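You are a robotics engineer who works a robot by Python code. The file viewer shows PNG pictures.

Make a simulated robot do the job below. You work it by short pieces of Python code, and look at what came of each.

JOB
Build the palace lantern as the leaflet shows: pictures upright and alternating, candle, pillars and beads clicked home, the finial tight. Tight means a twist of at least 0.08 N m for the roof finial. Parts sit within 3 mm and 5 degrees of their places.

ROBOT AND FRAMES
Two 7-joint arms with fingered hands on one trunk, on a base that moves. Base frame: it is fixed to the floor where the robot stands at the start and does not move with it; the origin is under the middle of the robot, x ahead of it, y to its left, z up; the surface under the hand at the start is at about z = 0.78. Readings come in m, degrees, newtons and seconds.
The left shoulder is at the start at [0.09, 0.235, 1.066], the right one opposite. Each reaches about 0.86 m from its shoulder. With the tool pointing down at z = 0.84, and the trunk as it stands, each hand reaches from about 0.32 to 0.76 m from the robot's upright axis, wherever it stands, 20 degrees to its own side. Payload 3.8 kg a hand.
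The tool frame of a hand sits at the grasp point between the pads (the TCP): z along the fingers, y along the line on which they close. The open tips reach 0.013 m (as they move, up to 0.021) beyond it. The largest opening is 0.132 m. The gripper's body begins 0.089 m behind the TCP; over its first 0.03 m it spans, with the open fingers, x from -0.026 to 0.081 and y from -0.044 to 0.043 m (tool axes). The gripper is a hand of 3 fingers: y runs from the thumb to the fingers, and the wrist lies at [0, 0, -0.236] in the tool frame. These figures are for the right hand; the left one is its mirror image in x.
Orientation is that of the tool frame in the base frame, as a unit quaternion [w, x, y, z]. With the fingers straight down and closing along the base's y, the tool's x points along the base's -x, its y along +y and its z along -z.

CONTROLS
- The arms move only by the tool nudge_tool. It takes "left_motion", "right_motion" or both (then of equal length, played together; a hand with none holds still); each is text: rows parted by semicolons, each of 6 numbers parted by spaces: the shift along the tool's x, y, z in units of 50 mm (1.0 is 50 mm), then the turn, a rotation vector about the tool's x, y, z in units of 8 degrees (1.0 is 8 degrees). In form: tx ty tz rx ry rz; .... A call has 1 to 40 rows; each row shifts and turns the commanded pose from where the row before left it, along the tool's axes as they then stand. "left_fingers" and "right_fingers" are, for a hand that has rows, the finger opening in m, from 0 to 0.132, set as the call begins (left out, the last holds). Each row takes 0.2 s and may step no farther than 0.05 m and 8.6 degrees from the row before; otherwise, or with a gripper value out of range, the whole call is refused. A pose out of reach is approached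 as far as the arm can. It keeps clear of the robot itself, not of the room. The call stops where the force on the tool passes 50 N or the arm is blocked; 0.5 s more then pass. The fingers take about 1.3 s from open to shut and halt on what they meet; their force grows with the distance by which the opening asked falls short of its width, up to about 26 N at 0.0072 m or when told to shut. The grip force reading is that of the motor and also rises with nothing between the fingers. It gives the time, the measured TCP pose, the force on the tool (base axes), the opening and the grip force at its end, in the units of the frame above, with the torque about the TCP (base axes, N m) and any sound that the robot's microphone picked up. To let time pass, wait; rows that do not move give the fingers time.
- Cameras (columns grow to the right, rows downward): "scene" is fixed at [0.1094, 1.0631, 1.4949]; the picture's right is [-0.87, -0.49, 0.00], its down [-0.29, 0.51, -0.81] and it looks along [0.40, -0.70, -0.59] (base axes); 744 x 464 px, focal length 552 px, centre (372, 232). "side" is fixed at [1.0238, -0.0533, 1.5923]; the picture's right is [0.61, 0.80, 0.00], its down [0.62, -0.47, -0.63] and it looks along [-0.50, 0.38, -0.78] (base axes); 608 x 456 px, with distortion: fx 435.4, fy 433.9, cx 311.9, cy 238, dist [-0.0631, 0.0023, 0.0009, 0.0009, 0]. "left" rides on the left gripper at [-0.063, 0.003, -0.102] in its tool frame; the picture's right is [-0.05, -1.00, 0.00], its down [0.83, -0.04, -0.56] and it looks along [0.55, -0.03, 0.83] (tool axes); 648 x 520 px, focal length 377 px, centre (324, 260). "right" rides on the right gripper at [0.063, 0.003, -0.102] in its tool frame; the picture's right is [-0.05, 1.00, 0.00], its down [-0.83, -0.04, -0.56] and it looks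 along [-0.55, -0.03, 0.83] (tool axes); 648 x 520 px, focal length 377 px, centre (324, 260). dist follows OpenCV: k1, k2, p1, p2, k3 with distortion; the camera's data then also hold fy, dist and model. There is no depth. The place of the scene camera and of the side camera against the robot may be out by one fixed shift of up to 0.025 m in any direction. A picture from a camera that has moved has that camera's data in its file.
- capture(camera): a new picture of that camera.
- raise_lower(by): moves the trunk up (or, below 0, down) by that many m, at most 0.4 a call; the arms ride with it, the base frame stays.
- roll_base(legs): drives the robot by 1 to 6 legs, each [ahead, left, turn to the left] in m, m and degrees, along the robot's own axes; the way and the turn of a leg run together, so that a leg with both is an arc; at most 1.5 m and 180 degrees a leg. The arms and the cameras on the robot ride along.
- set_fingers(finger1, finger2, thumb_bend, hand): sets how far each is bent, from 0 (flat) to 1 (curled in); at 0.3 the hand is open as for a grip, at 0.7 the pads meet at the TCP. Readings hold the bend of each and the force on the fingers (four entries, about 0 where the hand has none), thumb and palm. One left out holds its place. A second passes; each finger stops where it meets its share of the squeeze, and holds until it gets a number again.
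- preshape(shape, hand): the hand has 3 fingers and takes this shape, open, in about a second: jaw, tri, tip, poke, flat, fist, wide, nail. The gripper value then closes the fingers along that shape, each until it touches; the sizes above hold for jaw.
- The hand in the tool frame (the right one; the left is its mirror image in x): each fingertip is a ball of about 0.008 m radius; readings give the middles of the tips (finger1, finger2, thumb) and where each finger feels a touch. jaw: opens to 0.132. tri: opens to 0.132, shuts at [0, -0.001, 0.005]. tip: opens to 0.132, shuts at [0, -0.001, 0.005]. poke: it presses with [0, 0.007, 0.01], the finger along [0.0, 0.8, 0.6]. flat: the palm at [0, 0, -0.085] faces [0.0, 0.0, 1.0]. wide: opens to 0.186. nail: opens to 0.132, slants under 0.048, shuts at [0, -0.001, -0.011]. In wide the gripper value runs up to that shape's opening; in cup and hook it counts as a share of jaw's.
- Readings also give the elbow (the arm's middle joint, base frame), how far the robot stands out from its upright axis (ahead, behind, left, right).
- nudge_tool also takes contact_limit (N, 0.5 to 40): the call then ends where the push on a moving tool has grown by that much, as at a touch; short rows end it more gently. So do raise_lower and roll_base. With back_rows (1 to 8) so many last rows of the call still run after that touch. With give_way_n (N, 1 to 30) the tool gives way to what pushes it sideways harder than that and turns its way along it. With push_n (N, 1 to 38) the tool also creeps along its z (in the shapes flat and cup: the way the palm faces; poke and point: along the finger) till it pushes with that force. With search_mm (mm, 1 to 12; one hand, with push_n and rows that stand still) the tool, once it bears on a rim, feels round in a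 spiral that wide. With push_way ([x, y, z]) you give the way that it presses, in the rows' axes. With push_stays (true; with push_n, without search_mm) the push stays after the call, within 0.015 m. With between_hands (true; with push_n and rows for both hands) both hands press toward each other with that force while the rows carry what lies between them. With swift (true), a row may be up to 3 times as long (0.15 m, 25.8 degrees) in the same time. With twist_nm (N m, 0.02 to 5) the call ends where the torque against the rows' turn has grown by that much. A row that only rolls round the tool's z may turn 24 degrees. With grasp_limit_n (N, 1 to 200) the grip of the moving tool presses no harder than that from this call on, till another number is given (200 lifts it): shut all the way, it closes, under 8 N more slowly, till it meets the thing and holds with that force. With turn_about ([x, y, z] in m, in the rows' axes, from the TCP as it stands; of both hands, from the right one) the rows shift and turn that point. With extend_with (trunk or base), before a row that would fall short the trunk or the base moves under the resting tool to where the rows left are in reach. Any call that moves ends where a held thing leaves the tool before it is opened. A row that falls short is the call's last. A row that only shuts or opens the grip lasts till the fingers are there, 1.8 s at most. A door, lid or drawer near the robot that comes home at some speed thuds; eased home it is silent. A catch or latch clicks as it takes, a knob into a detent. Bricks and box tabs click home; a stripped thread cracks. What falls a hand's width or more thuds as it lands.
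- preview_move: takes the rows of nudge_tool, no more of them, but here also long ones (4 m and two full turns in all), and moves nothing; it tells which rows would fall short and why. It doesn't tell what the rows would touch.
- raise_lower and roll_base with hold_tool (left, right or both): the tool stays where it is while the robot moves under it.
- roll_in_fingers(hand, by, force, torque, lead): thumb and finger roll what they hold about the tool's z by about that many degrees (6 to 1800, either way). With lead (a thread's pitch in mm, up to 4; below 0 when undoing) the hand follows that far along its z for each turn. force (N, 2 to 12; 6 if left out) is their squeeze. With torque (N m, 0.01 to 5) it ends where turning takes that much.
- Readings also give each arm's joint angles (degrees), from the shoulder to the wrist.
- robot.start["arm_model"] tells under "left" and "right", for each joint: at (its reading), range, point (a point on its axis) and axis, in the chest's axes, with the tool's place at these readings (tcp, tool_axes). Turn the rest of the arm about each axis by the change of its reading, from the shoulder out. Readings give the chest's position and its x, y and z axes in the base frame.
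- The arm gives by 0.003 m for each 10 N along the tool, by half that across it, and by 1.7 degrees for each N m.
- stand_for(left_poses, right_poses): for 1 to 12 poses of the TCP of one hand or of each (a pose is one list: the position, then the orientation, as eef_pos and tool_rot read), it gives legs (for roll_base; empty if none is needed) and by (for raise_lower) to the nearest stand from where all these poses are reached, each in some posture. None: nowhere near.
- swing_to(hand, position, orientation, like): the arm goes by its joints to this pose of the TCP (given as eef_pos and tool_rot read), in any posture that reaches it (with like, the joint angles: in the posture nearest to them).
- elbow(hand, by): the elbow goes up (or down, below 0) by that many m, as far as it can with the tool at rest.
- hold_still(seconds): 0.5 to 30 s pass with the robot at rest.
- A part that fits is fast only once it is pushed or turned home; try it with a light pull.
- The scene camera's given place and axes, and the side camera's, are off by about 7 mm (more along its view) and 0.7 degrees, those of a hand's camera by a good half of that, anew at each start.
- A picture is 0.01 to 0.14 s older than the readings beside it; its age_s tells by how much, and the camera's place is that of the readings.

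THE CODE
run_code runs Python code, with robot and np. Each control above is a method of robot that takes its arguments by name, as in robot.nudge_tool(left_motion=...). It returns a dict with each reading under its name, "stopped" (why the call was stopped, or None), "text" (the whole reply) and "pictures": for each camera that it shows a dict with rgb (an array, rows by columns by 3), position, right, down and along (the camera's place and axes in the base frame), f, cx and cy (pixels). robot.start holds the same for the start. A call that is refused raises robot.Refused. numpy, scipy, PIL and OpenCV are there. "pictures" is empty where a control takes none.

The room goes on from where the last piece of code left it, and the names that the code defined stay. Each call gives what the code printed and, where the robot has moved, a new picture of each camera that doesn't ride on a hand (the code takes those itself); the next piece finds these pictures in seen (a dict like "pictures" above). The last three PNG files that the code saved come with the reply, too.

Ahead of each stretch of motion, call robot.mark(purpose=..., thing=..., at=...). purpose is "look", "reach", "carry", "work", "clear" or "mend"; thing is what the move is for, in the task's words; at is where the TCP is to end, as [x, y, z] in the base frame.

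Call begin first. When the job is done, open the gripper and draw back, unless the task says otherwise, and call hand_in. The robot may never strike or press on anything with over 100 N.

Request:
begin()

```text
The code runs in /workdir/runs/start0.
time_s: 0.0
left_eef_pos: [0.4218, 0.4015, 1.0567]
left_tool_rot: [0.0, 0.0, 1.0, 0.0]
left_contact_force: [0.6, 0.4, -0.3]
left_wrist_torque: [0.02, 0.02, 0.01]
left_opening: 0.1318
left_grasp_force: 0.1
left_shape: jaw
left_bend: [0.3, 0.3, 0.3]
left_finger forces: [0.0, 0.0, 0.0, 0.0, 0.0, 0.0]
left_fingertips: [[-0.012, 0.0737, 0.0049], [0.0121, 0.0744, 0.0057], [0.0002, -0.0747, 0.0037]]
left_joint angles: [103.9, 101.6, -43.4, 102.5, -68.2, 115.2, -55.1]
left_elbow: [0.1865, 0.5317, 1.1577]
right_eef_pos: [0.4818, 0.0089, 1.0054]
right_tool_rot: [0.0, 0.0, 1.0, 0.0]
right_contact_force: [-0.2, -0.3, -0.3]
right_wrist_torque: [-0.02, 0.01, 0.01]
right_opening: 0.1319
right_grasp_force: 0.0
right_shape: jaw
right_bend: [0.3, 0.3, 0.3]
right_finger forces: [0.1, 0.0, 0.0, 0.1, 0.0, 0.0]
right_fingertips: [[0.0121, 0.0738, 0.0057], [-0.0119, 0.074, 0.005], [0.0001, -0.0752, 0.0038]]
right_joint angles: [119.9, 34.2, -50.7, 87.0, 94.3, -115.2, -8.9]
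right_elbow: [0.4117, -0.2527, 1.113]
trunk travel left (down, up): [-0.364, 0.118]
robot x, y, heading: [-0.0014, -0.0029, -0.0]
stands out: [0.524, 0.28, 0.599, 0.321]
chest position: [0.0433, -0.0002, 1.0633]
chest axes: [[0.8842, 0.0, -0.4671], [0.0, 1.0, 0.0], [0.4671, 0.0, 0.8842]]
at 0 s; pictures: scene, side
```

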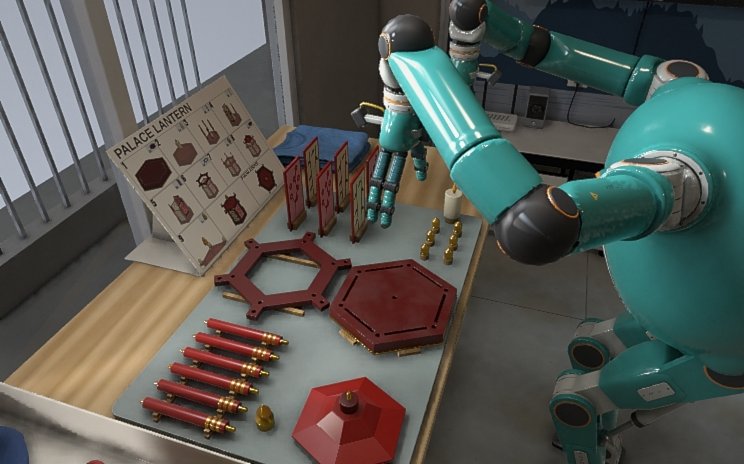

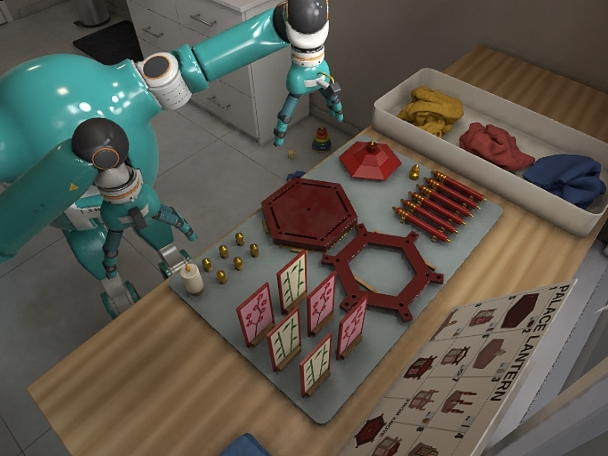

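```python
import numpy as np, cv2
from PIL import Image
print(robot.start.keys())
P={}
for c in ['scene','side','left','right']:
    r=robot.capture(camera=c)
    P[c]=r['pictures'][c]
    print(c,{k:v for k,v in P[c].items() if k!='rgb'})
Image.fromarray(P['left']['rgb']).save('l.png')
Image.fromarray(P['right']['rgb']).save('r.png')
im=Image.fromarray(P['scene']['rgb']).crop((100,70,300,280)).resize((1200,1260),Image.LANCZOS); im.save('leaf.png')
print(robot.start['arm_model'])
```

```text
dict_keys(['stopped', 'text', 'time_s', 'left_eef_pos', 'left_tool_rot', 'left_contact_force', 'left_wrist_torque', 'left_opening', 'left_grasp_force', 'left_shape', 'left_bend', 'left_finger forces', 'left_fingertips', 'left_joint angles', 'left_elbow', 'right_eef_pos', 'right_tool_rot', 'right_contact_force', 'right_wrist_torque', 'right_opening', 'right_grasp_force', 'right_shape', 'right_bend', 'right_finger forces', 'right_fingertips', 'right_joint angles', 'right_elbow', 'trunk travel left (down, up)', 'robot x, y, heading', 'stands out', 'chest position', 'chest axes', 'pictures', 'arm_model'])
scene {'position': array([0.1094, 1.0631, 1.4949]), 'right': array([-0.8711, -0.4912,  0.    ]), 'down': array([-0.289 ,  0.5124, -0.8086]), 'along': array([ 0.3972, -0.7044, -0.5883]), 'f': 552.2, 'cx': 372.0, 'cy': 232.0, 'age_s': 0.036}
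side {'position': array([ 1.0238, -0.0533,  1.5923]), 'right': array([0.6057, 0.7957, 0.    ]), 'down': array([ 0.62  , -0.4719, -0.6268]), 'along': array([-0.4988,  0.3797, -0.7792]), 'f': 435.4, 'cx': 311.9, 'cy': 238.0, 'fy': 433.9, 'dist': array([-0.0631,  0.0023,  0.0009,  0.0009,  0.    ]), 'model': 'radial', 'age_s': 0.03}
left {'position': array([0.4824, 0.406 , 1.1574]), 'right': array([ 5.300e-02, -9.986e-01, -2.000e-04]), 'down': array([-0.8297, -0.0441,  0.5564]), 'along': array([-0.5556, -0.0294, -0.831 ]), 'f': 377.0, 'cx': 324.0, 'cy': 260.0, 'age_s': 0.056}
right {'position': array([0.4183, 0.0113, 1.107 ]), 'right': array([ 5.220e-02,  9.986e-01, -4.000e-04]), 'down': array([ 0.8311, -0.0431,  0.5545]), 'along': array([ 0.5537, -0.0293, -0.8322]), 'f': 377.0, 'cx': 324.0, 'cy': 260.0, 'age_s': 0.024}
{'left': {'at': [103.86, 101.61, -43.4, 102.46, -68.22, 115.16, -55.12], 'range': [[-66.0, 170.0], [-23.0, 147.0], [-147.0, 147.0], [2.0, 144.0], [-164.0, 164.0], [-115.0, 115.0], [-172.0, 172.0]], 'point': [[0.02, 0.1739, 0.0], [0.0398, 0.2354, 0.0242], [0.0489, 0.3267, 0.0548], [0.0847, 0.5303, 0.1501], [0.1342, 0.5063, 0.2333], [0.2269, 0.4017, 0.3797], [0.2526, 0.4016, 0.3311]], 'axis': [[0.0, -0.9553, -0.2955], [-0.2395, -0.2869, 0.9275], [-0.0944, -0.9439, -0.3164], [0.8667, 0.0784, -0.4927], [-0.4579, 0.5169, -0.7233], [0.5053, 0.8207, 0.2666], [-0.4673, 0.0006, 0.8841]], 'slides': [False, False, False, False, False, False, False], 'tcp': [0.3373, 0.4015, 0.1707], 'tool_axes': [[-0.8841, -0.0007, -0.4673], [-0.0003, 1.0, -0.0008], [0.4673, -0.0006, -0.8841]]}, 'right': {'at': [119.86, 34.18, -50.74, 86.97, 94.33, -115.17, -8.88], 'range': [[-66.0, 170.0], [-23.0, 147.0], [-147.0, 147.0], [2.0, 144.0], [-164.0, 164.0], [-115.0, 115.0], [-172.0, 172.0]],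 'point': [[0.02, -0.1739, 0.0], [0.0377, -0.2339, 0.0292], [0.1179, -0.2473, 0.0815], [0.3016, -0.2518, 0.2159], [0.3191, -0.1721, 0.2733], [0.304, 0.0088, 0.3626], [0.3297, 0.0088, 0.3139]], 'axis': [[0.0, -0.9553, 0.2955], [0.4979, -0.2563, -0.8285], [0.8294, -0.1384, 0.5413], [-0.5459, -0.407, 0.7324], [-0.0749, 0.8943, 0.4412], [0.8733, -0.1548, 0.4619], [0.4675, -0.0003, -0.884]], 'slides': [False, False, False, False, False, False, False], 'tcp': [0.4145, 0.0088, 0.1536], 'tool_axes': [[-0.884, 0.0005, -0.4675], [0.0005, 1.0, 0.0], [0.4675, -0.0003, -0.884]]}}
at 0 s; pictures: l.png, r.png, leaf.png
```

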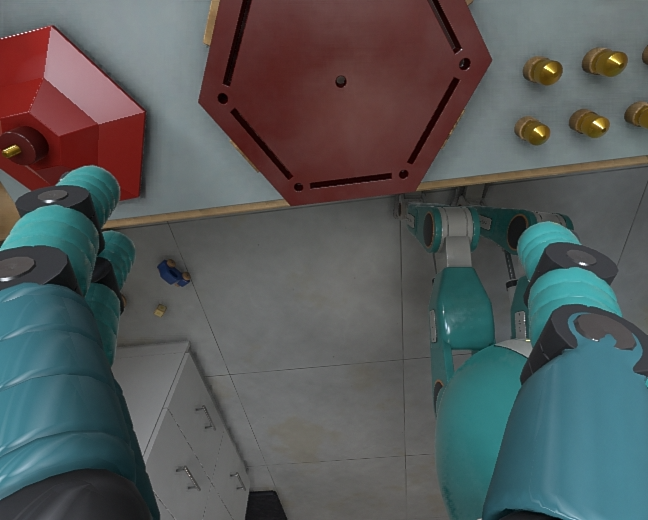

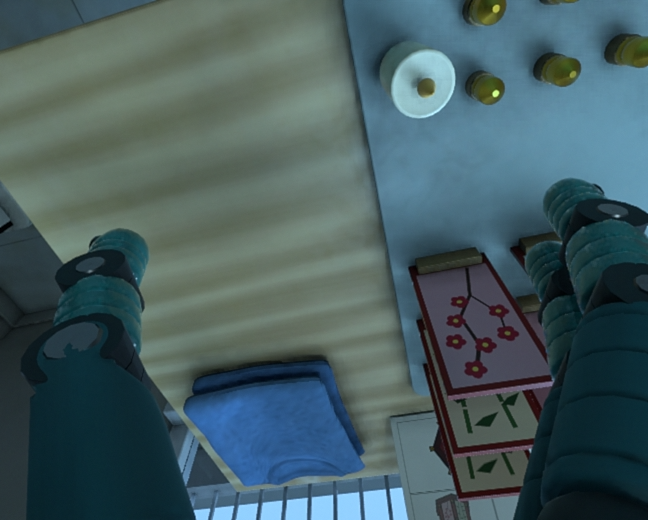

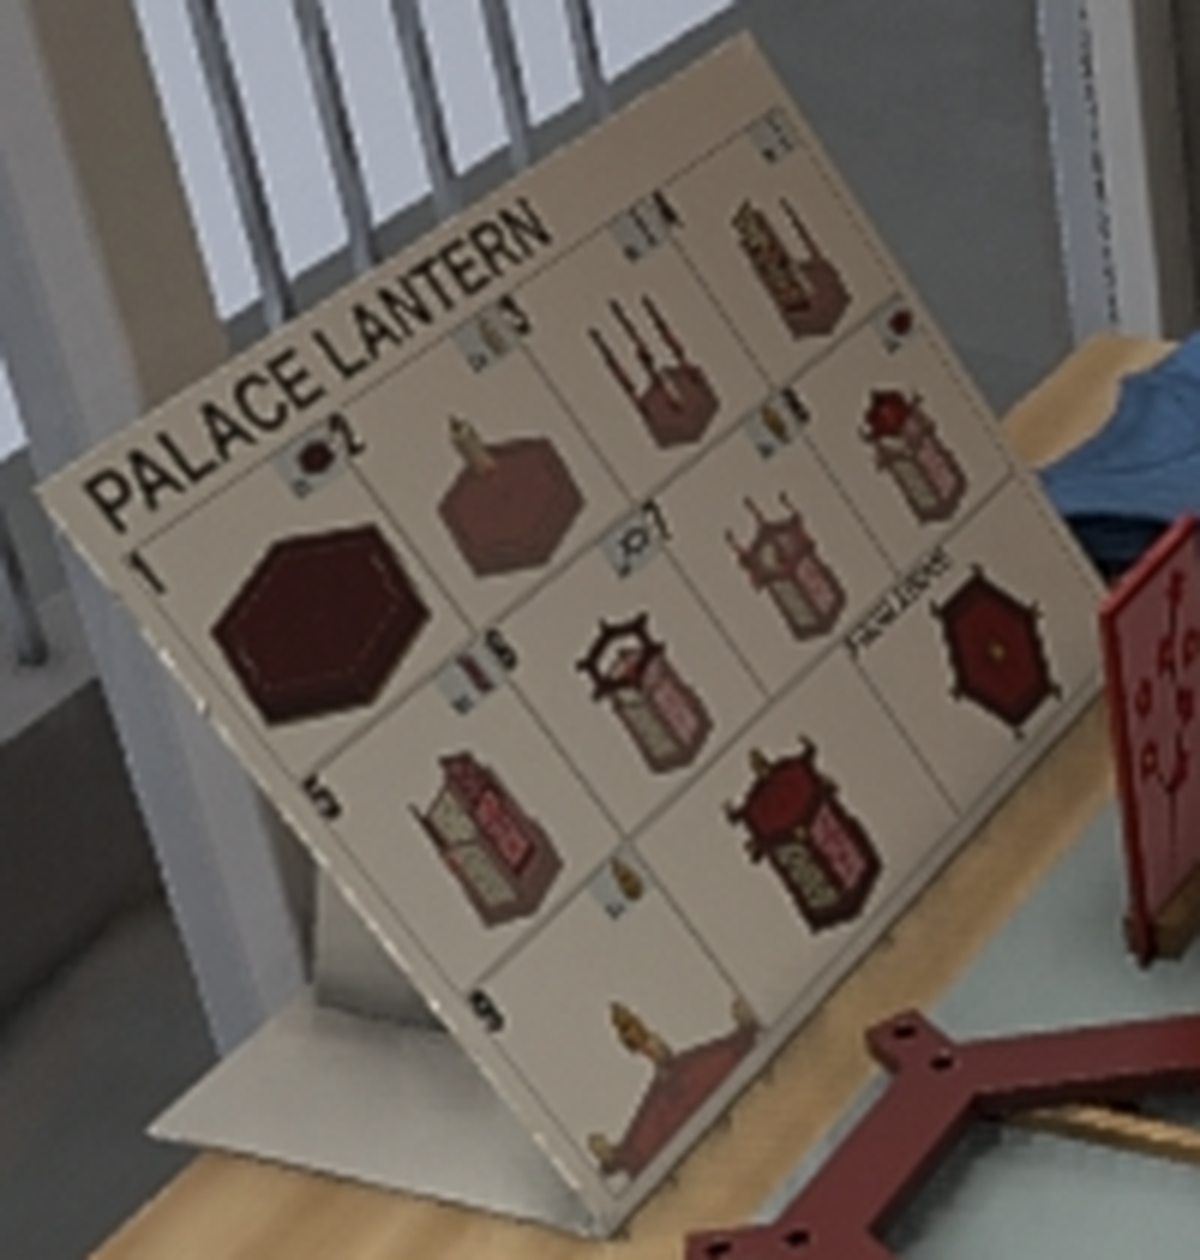

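```python
def cap(c,n=1):
    ims=[]
    for i in range(n):
        p=robot.capture(camera=c)['pictures'][c]
        ims.append(p['rgb'].astype(np.float32))
    p=dict(p); p['rgb']=np.clip(np.mean(ims,0)+0.5,0,255).astype(np.uint8)
    return p
S0=cap('scene',12); D0=cap('side',12); L0=cap('left',6); R0=cap('right',6)
def warp(p,src,W,H,name):
    M=cv2.getPerspectiveTransform(np.float32(src),np.float32([[0,0],[W,0],[W,H],[0,H]]))
    o=cv2.warpPerspective(p['rgb'],M,(W,H),flags=cv2.INTER_CUBIC)
    o=np.clip(o.astype(float)*1.5,0,255).astype(np.uint8)
    Image.fromarray(o).save(name)
warp(S0,[[106,151],[224,75],[289,178],[201,276]],1500,1150,'leaf.png')
def crop(p,box,s,name,gain=1):
    a=np.clip(p['rgb'].astype(float)*gain,0,255).astype(np.uint8)
    im=Image.fromarray(a).crop(box); im=im.resize((int(im.width*s),int(im.height*s)),Image.BICUBIC); im.save(name)
crop(D0,(340,270,590,456),6,'leaf2.png',1.6)
crop(D0,(160,120,510,430),4,'d.png',1.4)
```

```text
at 0 s; pictures: leaf.png, leaf2.png, d.png
```

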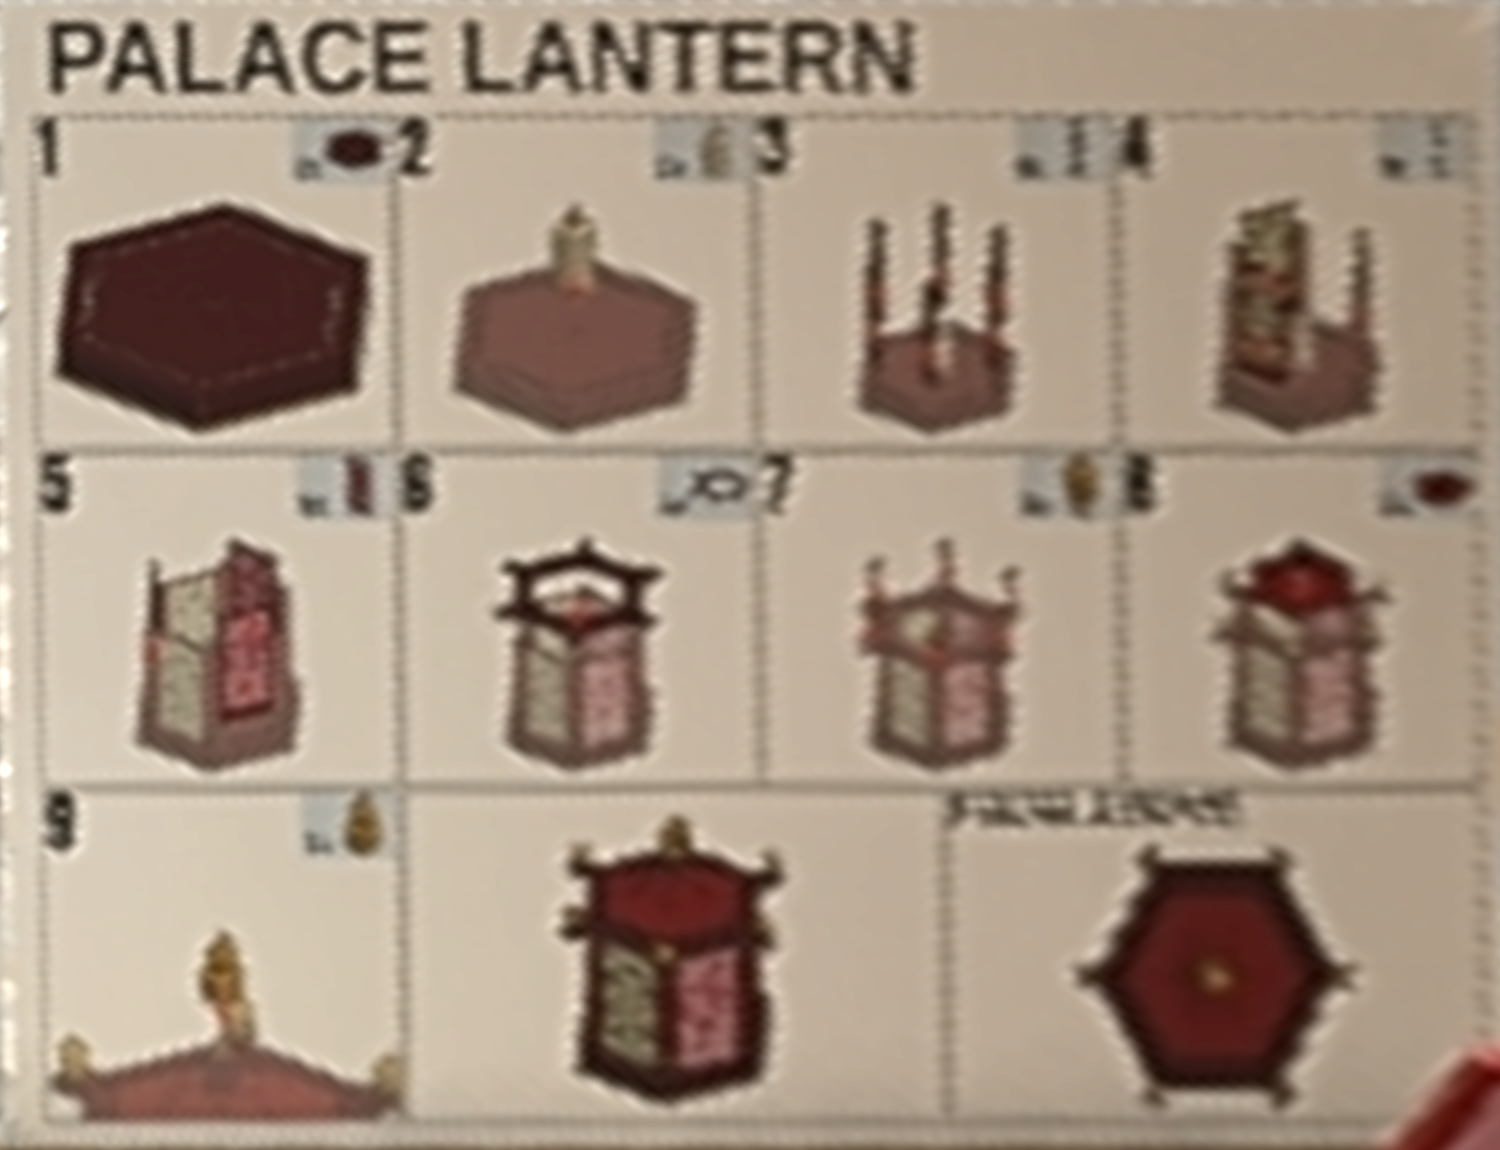

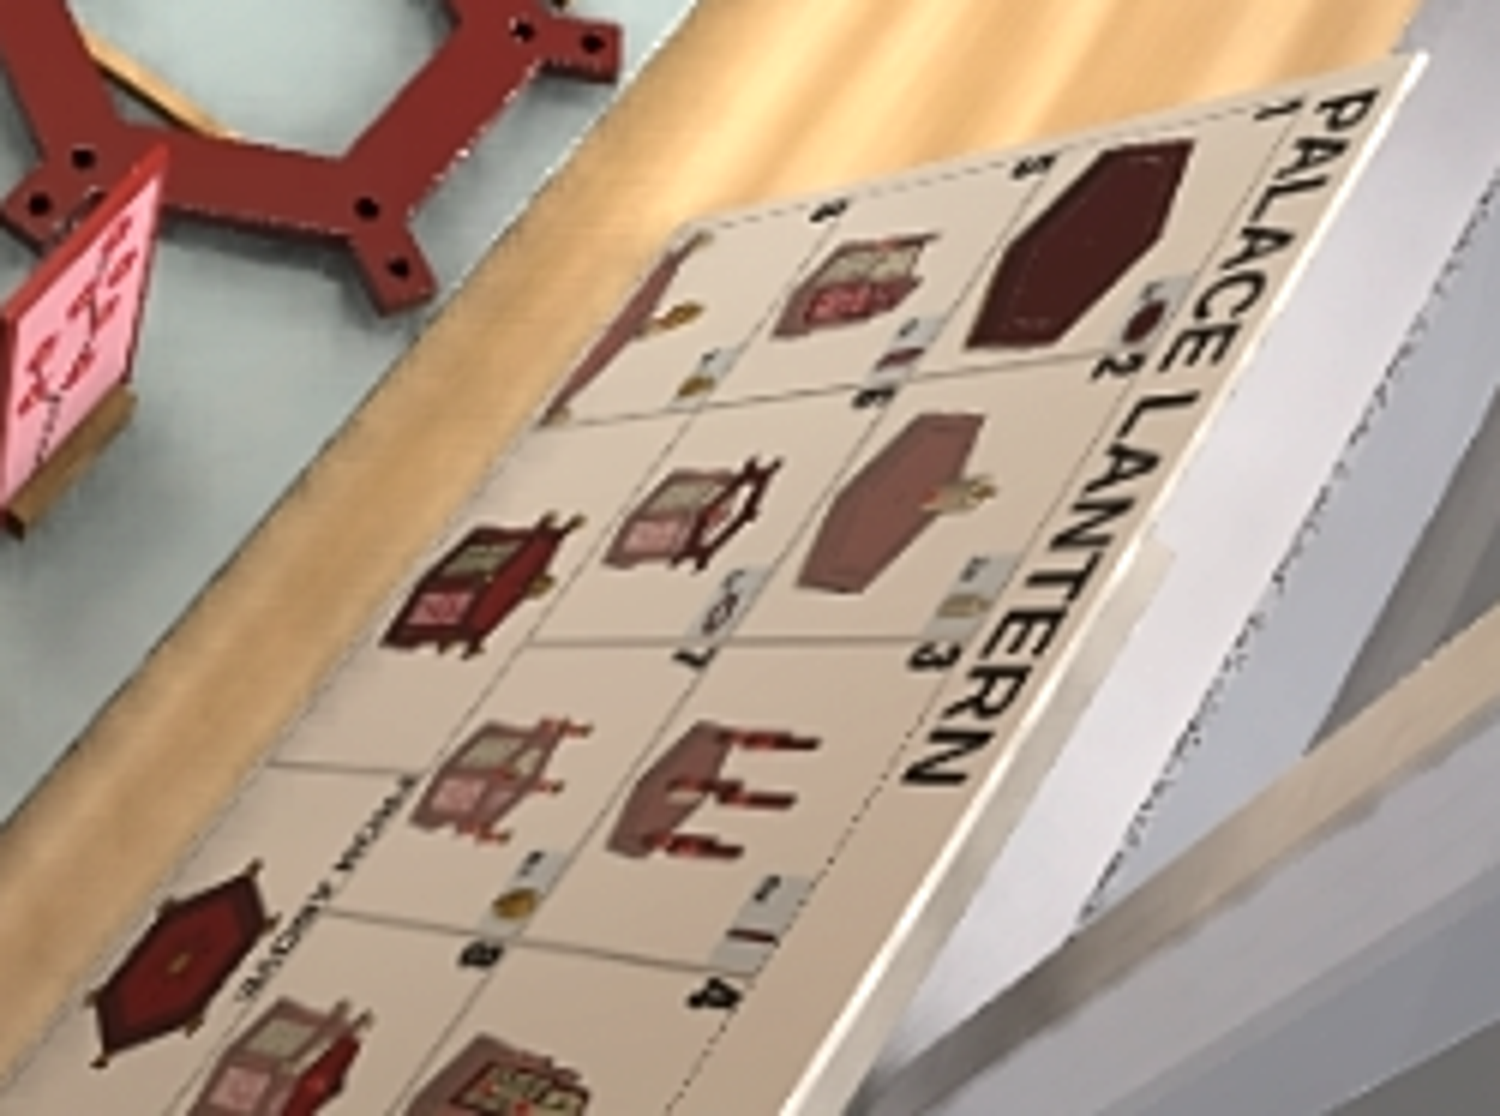

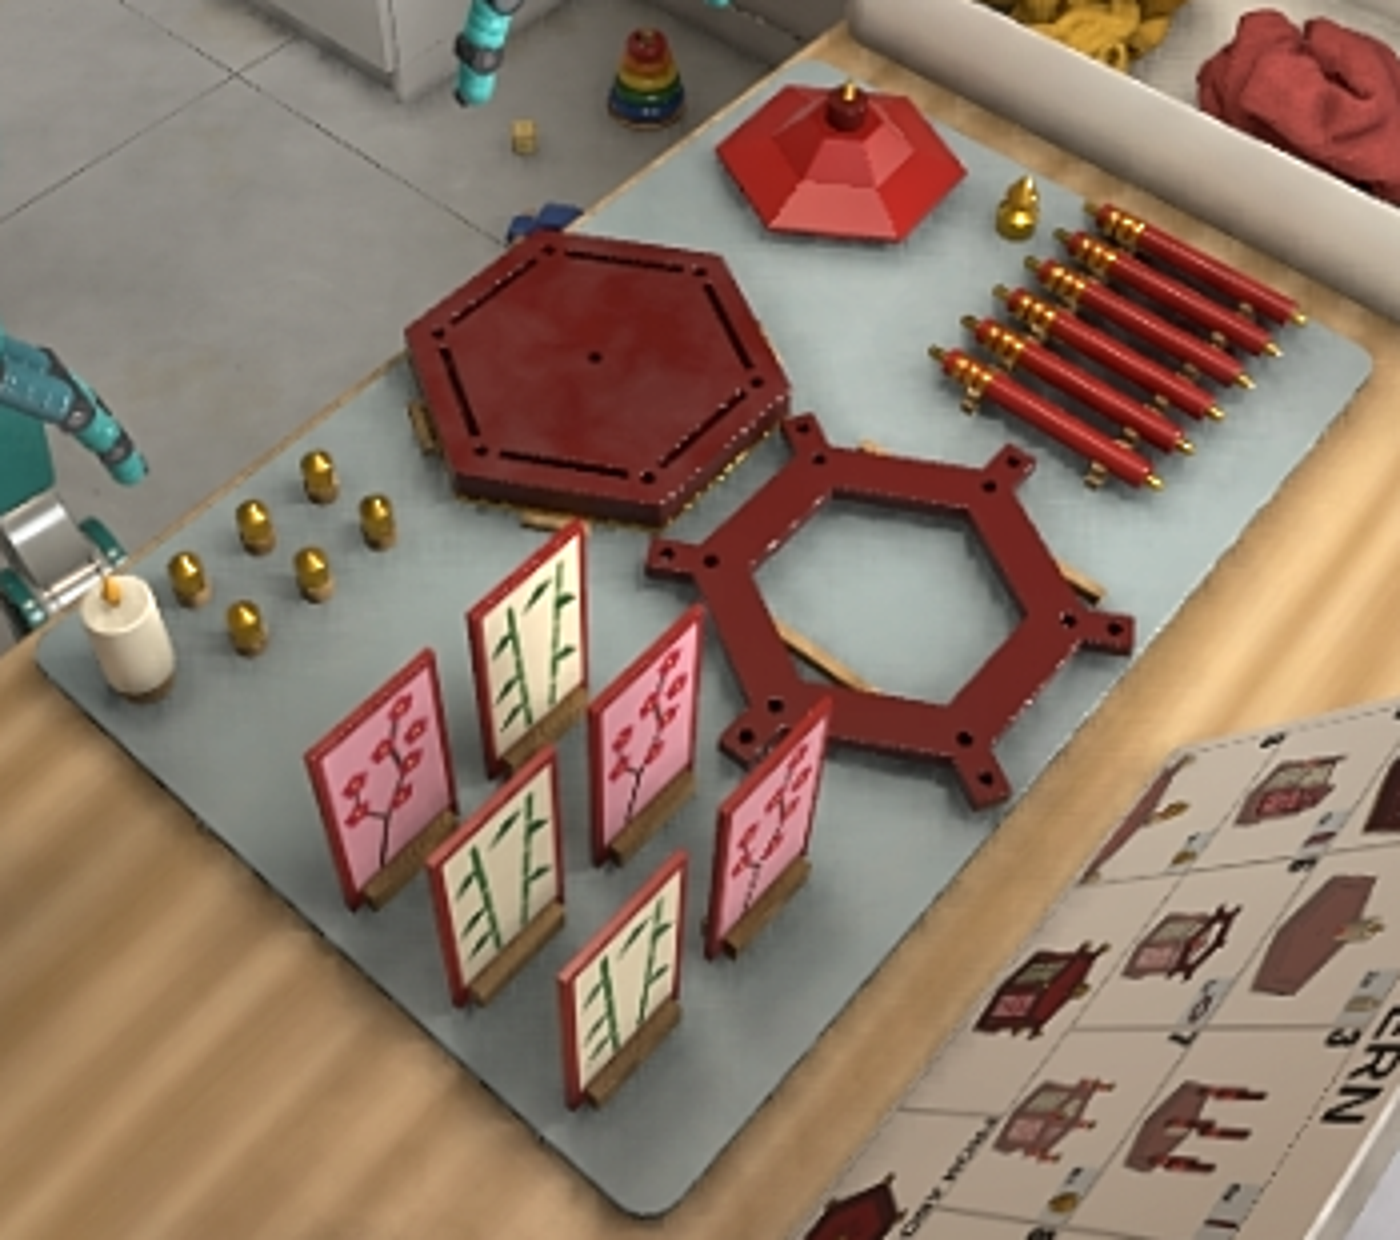

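```python
crop(S0,(110,290,430,464),5,'a.png',1.5)
crop(S0,(200,110,490,370),5,'b.png',1.5)
crop(D0,(330,130,490,260),9,'c.png',1.4)
```

```text
at 0 s; pictures: a.png, b.png, c.png
```

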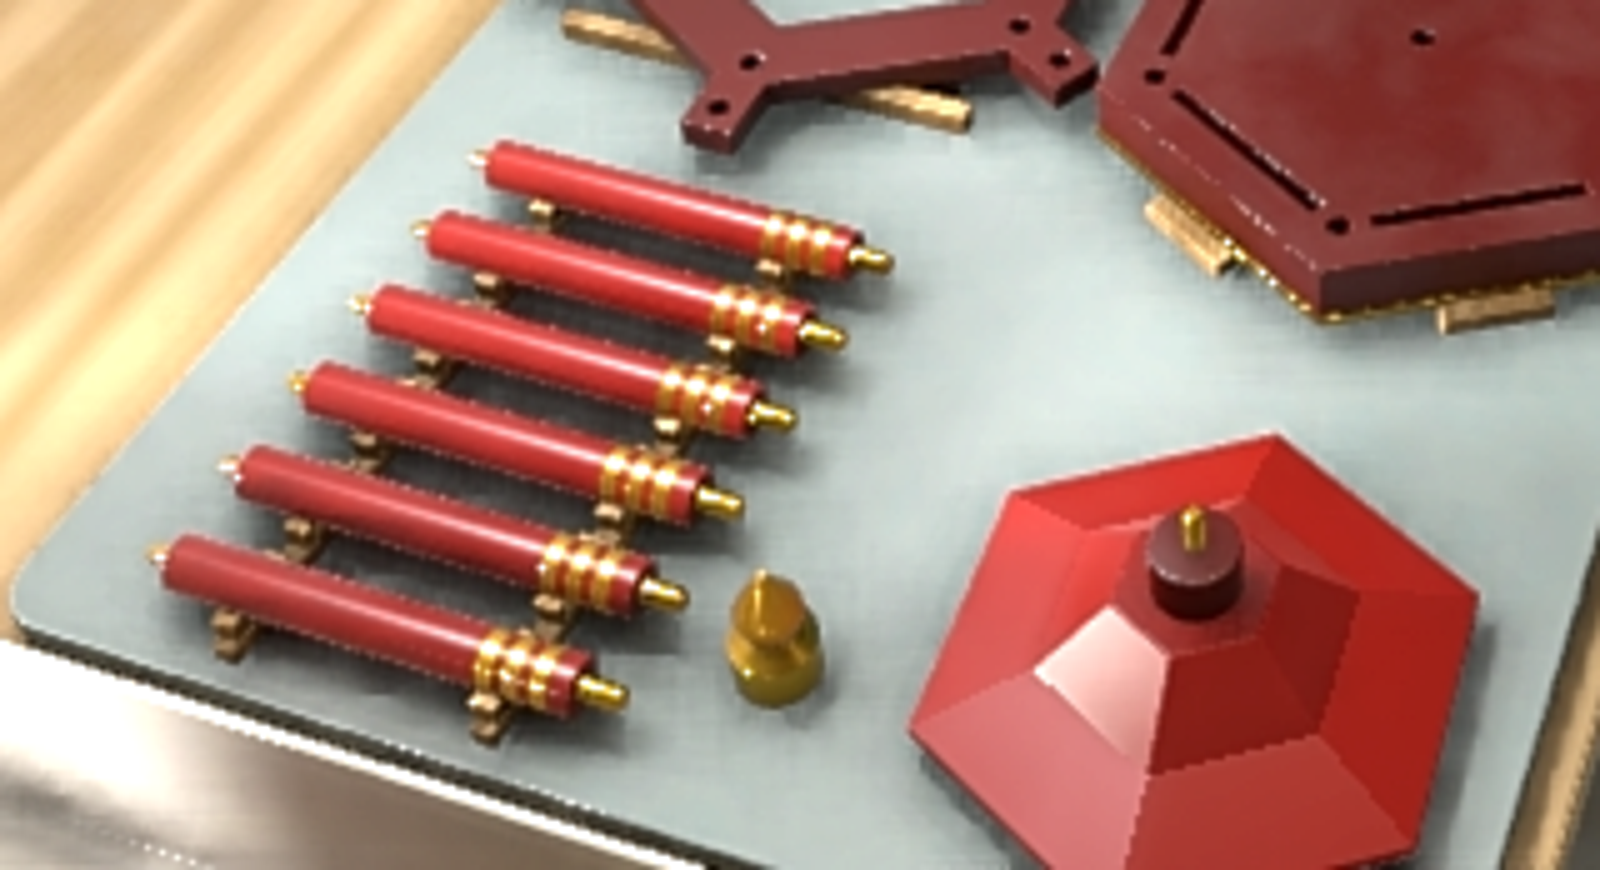

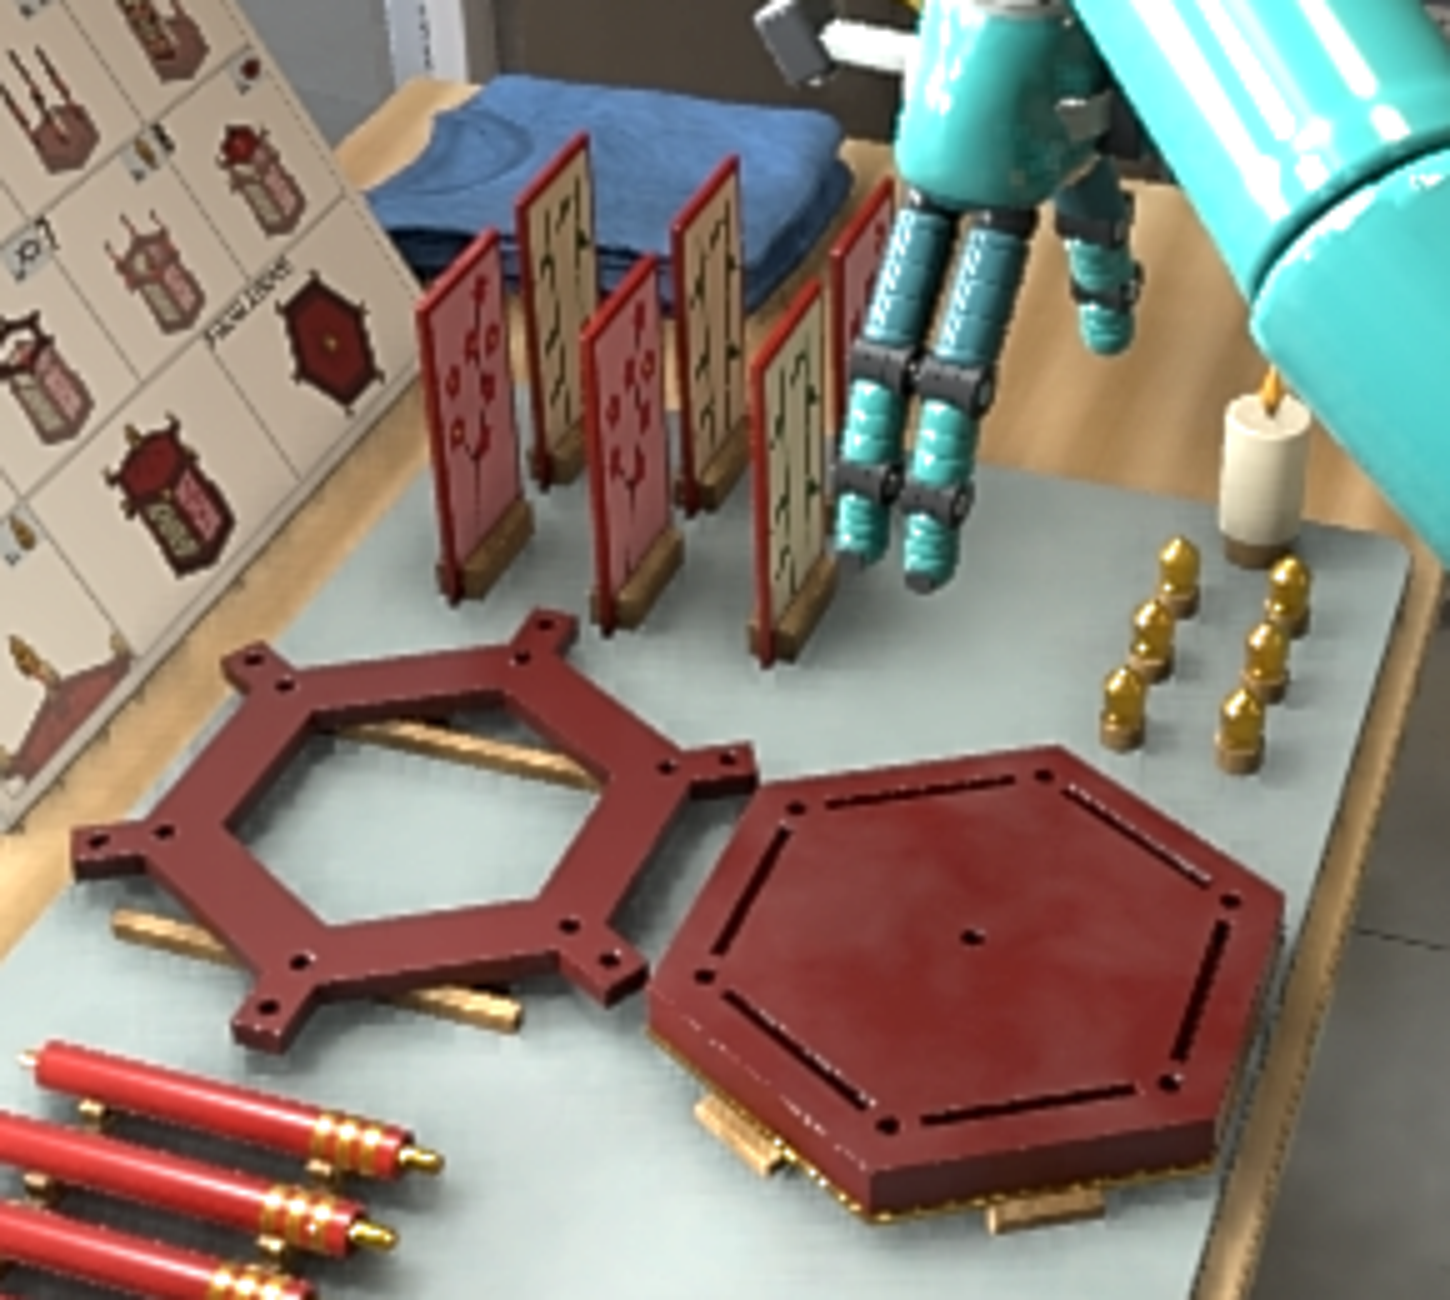

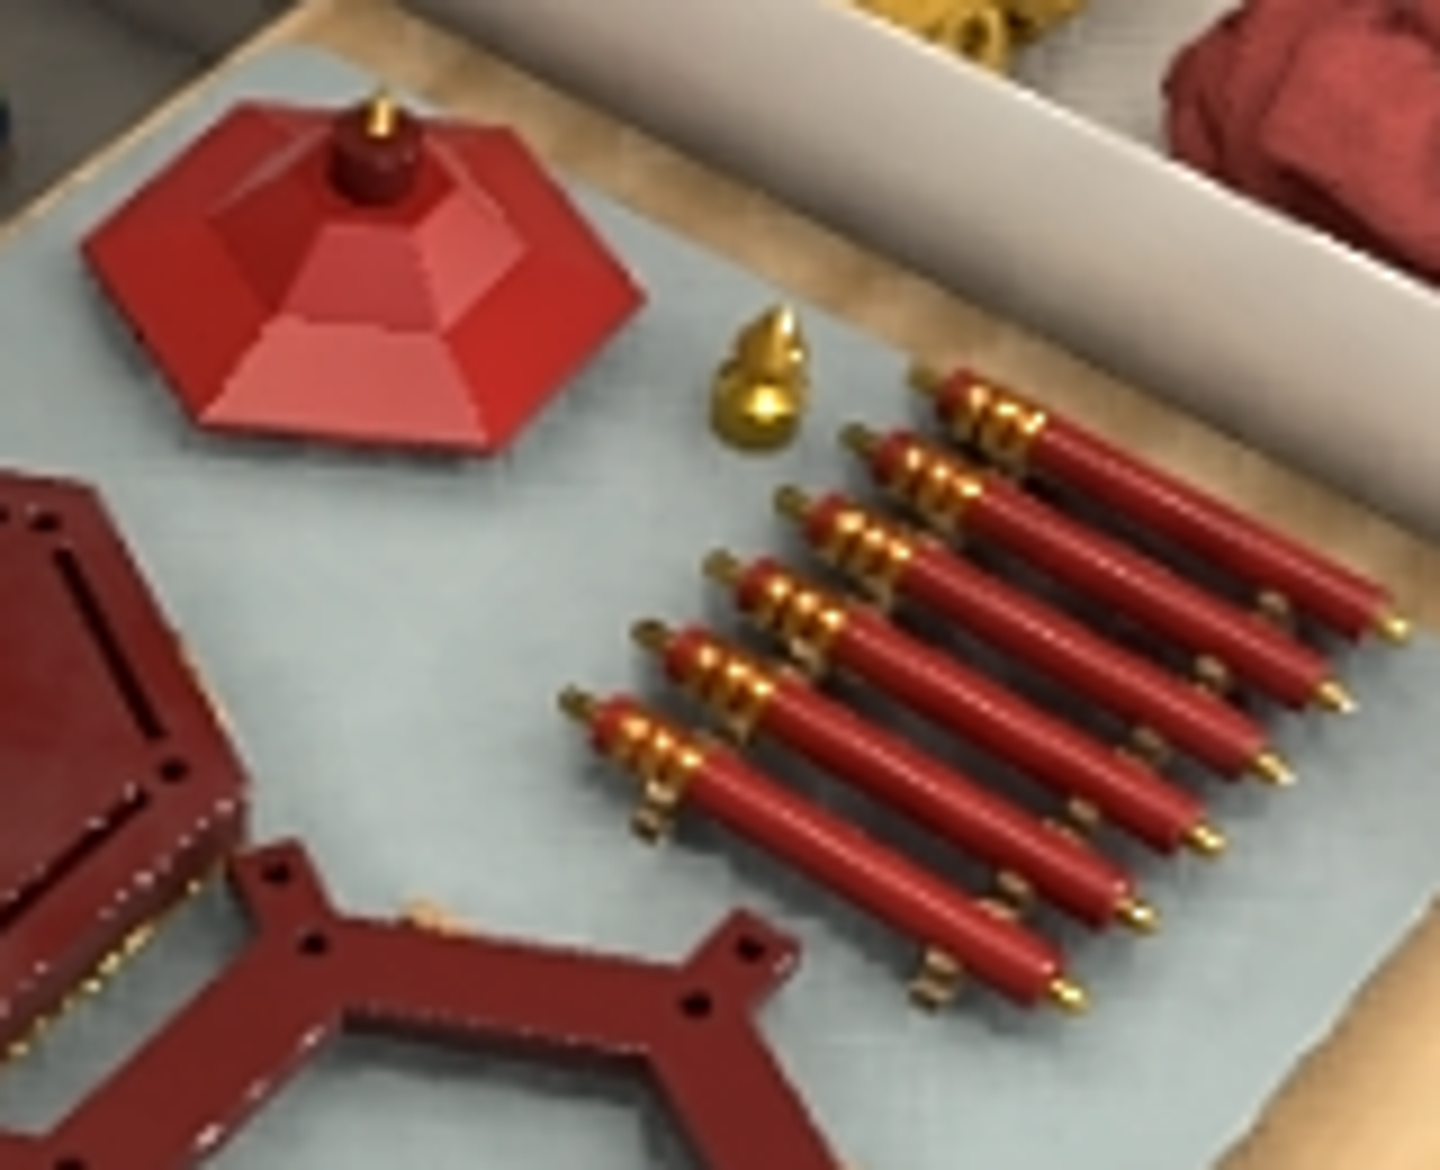

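```python
from scipy.spatial.transform import Rotation as Rot
from scipy.optimize import least_squares
def camR(p): 
    M=np.array([p['right'],p['down'],p['along']],float).T
    u,s,vt=np.linalg.svd(M); return u@vt
def proj(p,X):
    X=np.atleast_2d(X); c=(X-p['position'])@camR(p)
    x=c[:,0]/c[:,2]; y=c[:,1]/c[:,2]
    if 'dist' in p:
        k1,k2,p1,p2,k3=p['dist']; r2=x*x+y*y; k=1+k1*r2+k2*r2**2+k3*r2**3
        x,y=x*k+2*p1*x*y+p2*(r2+2*x*x), y*k+p1*(r2+2*y*y)+2*p2*x*y
    return np.c_[p['f']*x+p['cx'],p.get('fy',p['f'])*y+p['cy']]
def ray(p,uv):
    x=(uv[0]-p['cx'])/p['f']; y=(uv[1]-p['cy'])/p.get('fy',p['f'])
    if 'dist' in p:
        k1,k2,p1,p2,k3=p['dist']; xd,yd=x,y
        for i in range(20):
            r2=x*x+y*y; k=1+k1*r2+k2*r2**2+k3*r2**3
            x,y=(xd-2*p1*x*y-p2*(r2+2*x*x))/k,(yd-p1*(r2+2*y*y)-2*p2*x*y)/k
    d=camR(p)@np.array([x,y,1.]); return d/np.linalg.norm(d)
def onz(p,uv,z):
    d=ray(p,uv); return p['position']+d*(z-p['position'][2])/d[2]
def tri(obs):
    A=np.zeros((3,3));b=np.zeros(3)
    for p,uv in obs:
        d=ray(p,uv);M=np.eye(3)-np.outer(d,d);A+=M;b+=M@p['position']
    X=np.linalg.solve(A,b)
    return X,[np.round(proj(p,X)[0]-uv,2) for p,uv in obs]
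def darkc(p,uv,r=3.5):
    g=p['rgb'][:,:,0].astype(float); u,v=uv
    for it in range(4):
        R=int(r+3); x0,y0=int(u)-R,int(v)-R
        yy,xx=np.mgrid[y0:y0+2*R+1,x0:x0+2*R+1]; w=g[yy,xx]
        d=np.hypot(xx+.5-u,yy+.5-v)
        bg=np.median(w[(d>r-.5)&(d<r+1.5)])
        ww=np.clip(bg*0.9-w,0,None)*(d<r)
        u,v=((xx+.5)*ww).sum()/ww.sum(),((yy+.5)*ww).sum()/ww.sum()
    return np.array([u,v])
def sb(x,y): return (200+x/5,110+y/5)
def sd(x,y): return (160+x/4,120+y/4)
# base holes: c, then angle order ~ 30,90,150,210,270,330
obsS={'bc':sb(972,937),'b0':sb(705,975),'b1':sb(888,1125),'b2':sb(1168,1083),'b3':sb(1231,901),'b4':sb(1044,776),'b5':sb(796,807),
 'r0':sb(164,831),'r1':sb(301,961),'r2':sb(570,925),'r3':sb(667,767),'r4':sb(522,657),'r5':sb(285,685),
 'e0':sb(98,841),'e1':sb(268,1006),'e2':sb(610,960),'e3':sb(729,760),'e4':sb(546,623),'e5':sb(252,659)}
obsD={'bc':sd(595,357),'b0':sd(756,383),'b1':sd(700,272),'b2':sd(548,250),'b3':sd(438,332),'b4':sd(482,450),'b5':sd(648,478),
 'r0':sd(1069,621),'r1':sd(989,486),'r2':sd(820,459),'r3':sd(711,560),'r4':sd(775,706),'r5':sd(964,739),
 'e0':sd(1115,629),'e1':sd(1013,461),'e2':sd(803,428),'e3':sd(667,552),'e4':sd(745,736),'e5':sd(986,778)}
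obsL={'bc':(341,81),'b1':(222.5,98),'b2':(299,187),'b3':(404,174),'b4':(465,64)}
obsS={k:darkc(S0,v,3) for k,v in obsS.items()}; obsD={k:darkc(D0,v,2.8) for k,v in obsD.items()}
for k in obsS: 
    X,e=tri([(S0,obsS[k]),(D0,obsD[k])]); print(k,X.round(4),e)
crop(L0,(180,0,648,220),3.4,'a.png',1.5)
crop(L0,(0,0,200,220),6,'b.png',1.5)
crop(R0,(360,0,648,140),5,'c.png',1.5)
```

```text
bc [0.441  0.3846 0.7976] [array([ 1.71, -0.49]), array([1.26, 0.43])]
b0 [0.5163 0.4509 0.7973] [array([ 1.42, -0.27]), array([1.04, 0.26])]
b1 [0.4224 0.483  0.7984] [array([ 1.56, -0.38]), array([1.02, 0.3 ])]
b2 [0.3471 0.4173 0.7983] [array([ 1.73, -0.57]), array([1.12, 0.45])]
b3 [0.3658 0.3186 0.7975] [array([ 1.69, -0.63]), array([1.24, 0.55])]
b4 [0.4598 0.286  0.7968] [array([ 1.6 , -0.53]), array([1.32, 0.51])]
b5 [0.5354 0.3521 0.7969] [array([ 1.54, -0.36]), array([1.27, 0.37])]
r0 [0.7503 0.4791 0.7882] [array([0.53, 0.  ]), array([0.46, 0.04])]
r1 [0.656  0.5118 0.789 ] [array([ 0.98, -0.05]), array([0.77, 0.09])]
r2 [0.5802 0.4459 0.7888] [array([ 1.19, -0.17]), array([0.93, 0.19])]
r3 [0.5992 0.3475 0.7881] [array([ 1.43, -0.27]), array([1.25, 0.32])]
r4 [0.6936 0.3144 0.7871] [array([ 1.25, -0.16]), array([1.22, 0.26])]
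r5 [0.7694 0.3804 0.787 ] [array([ 0.92, -0.03]), array([0.9 , 0.12])]
e0 [0.7694 0.4958 0.7877] [array([0.58, 0.02]), array([0.51, 0.03])]
e1 [0.6512 0.5363 0.7892] [array([ 0.82, -0.04]), array([0.62, 0.06])]
e2 [0.556  0.4544 0.7897] [array([ 1.43, -0.23]), array([1.08, 0.23])]
e3 [0.5803 0.3311 0.7887] [array([ 1.5 , -0.31]), array([1.31, 0.36])]
e4 [0.6989 0.2899 0.7876] [array([ 1.36, -0.19]), array([1.37, 0.31])]
e5 [0.793  0.3725 0.7868] [array([ 0.73, -0.01]), array([0.73, 0.1 ])]
at 0 s; pictures: a.png, b.png, c.png
```

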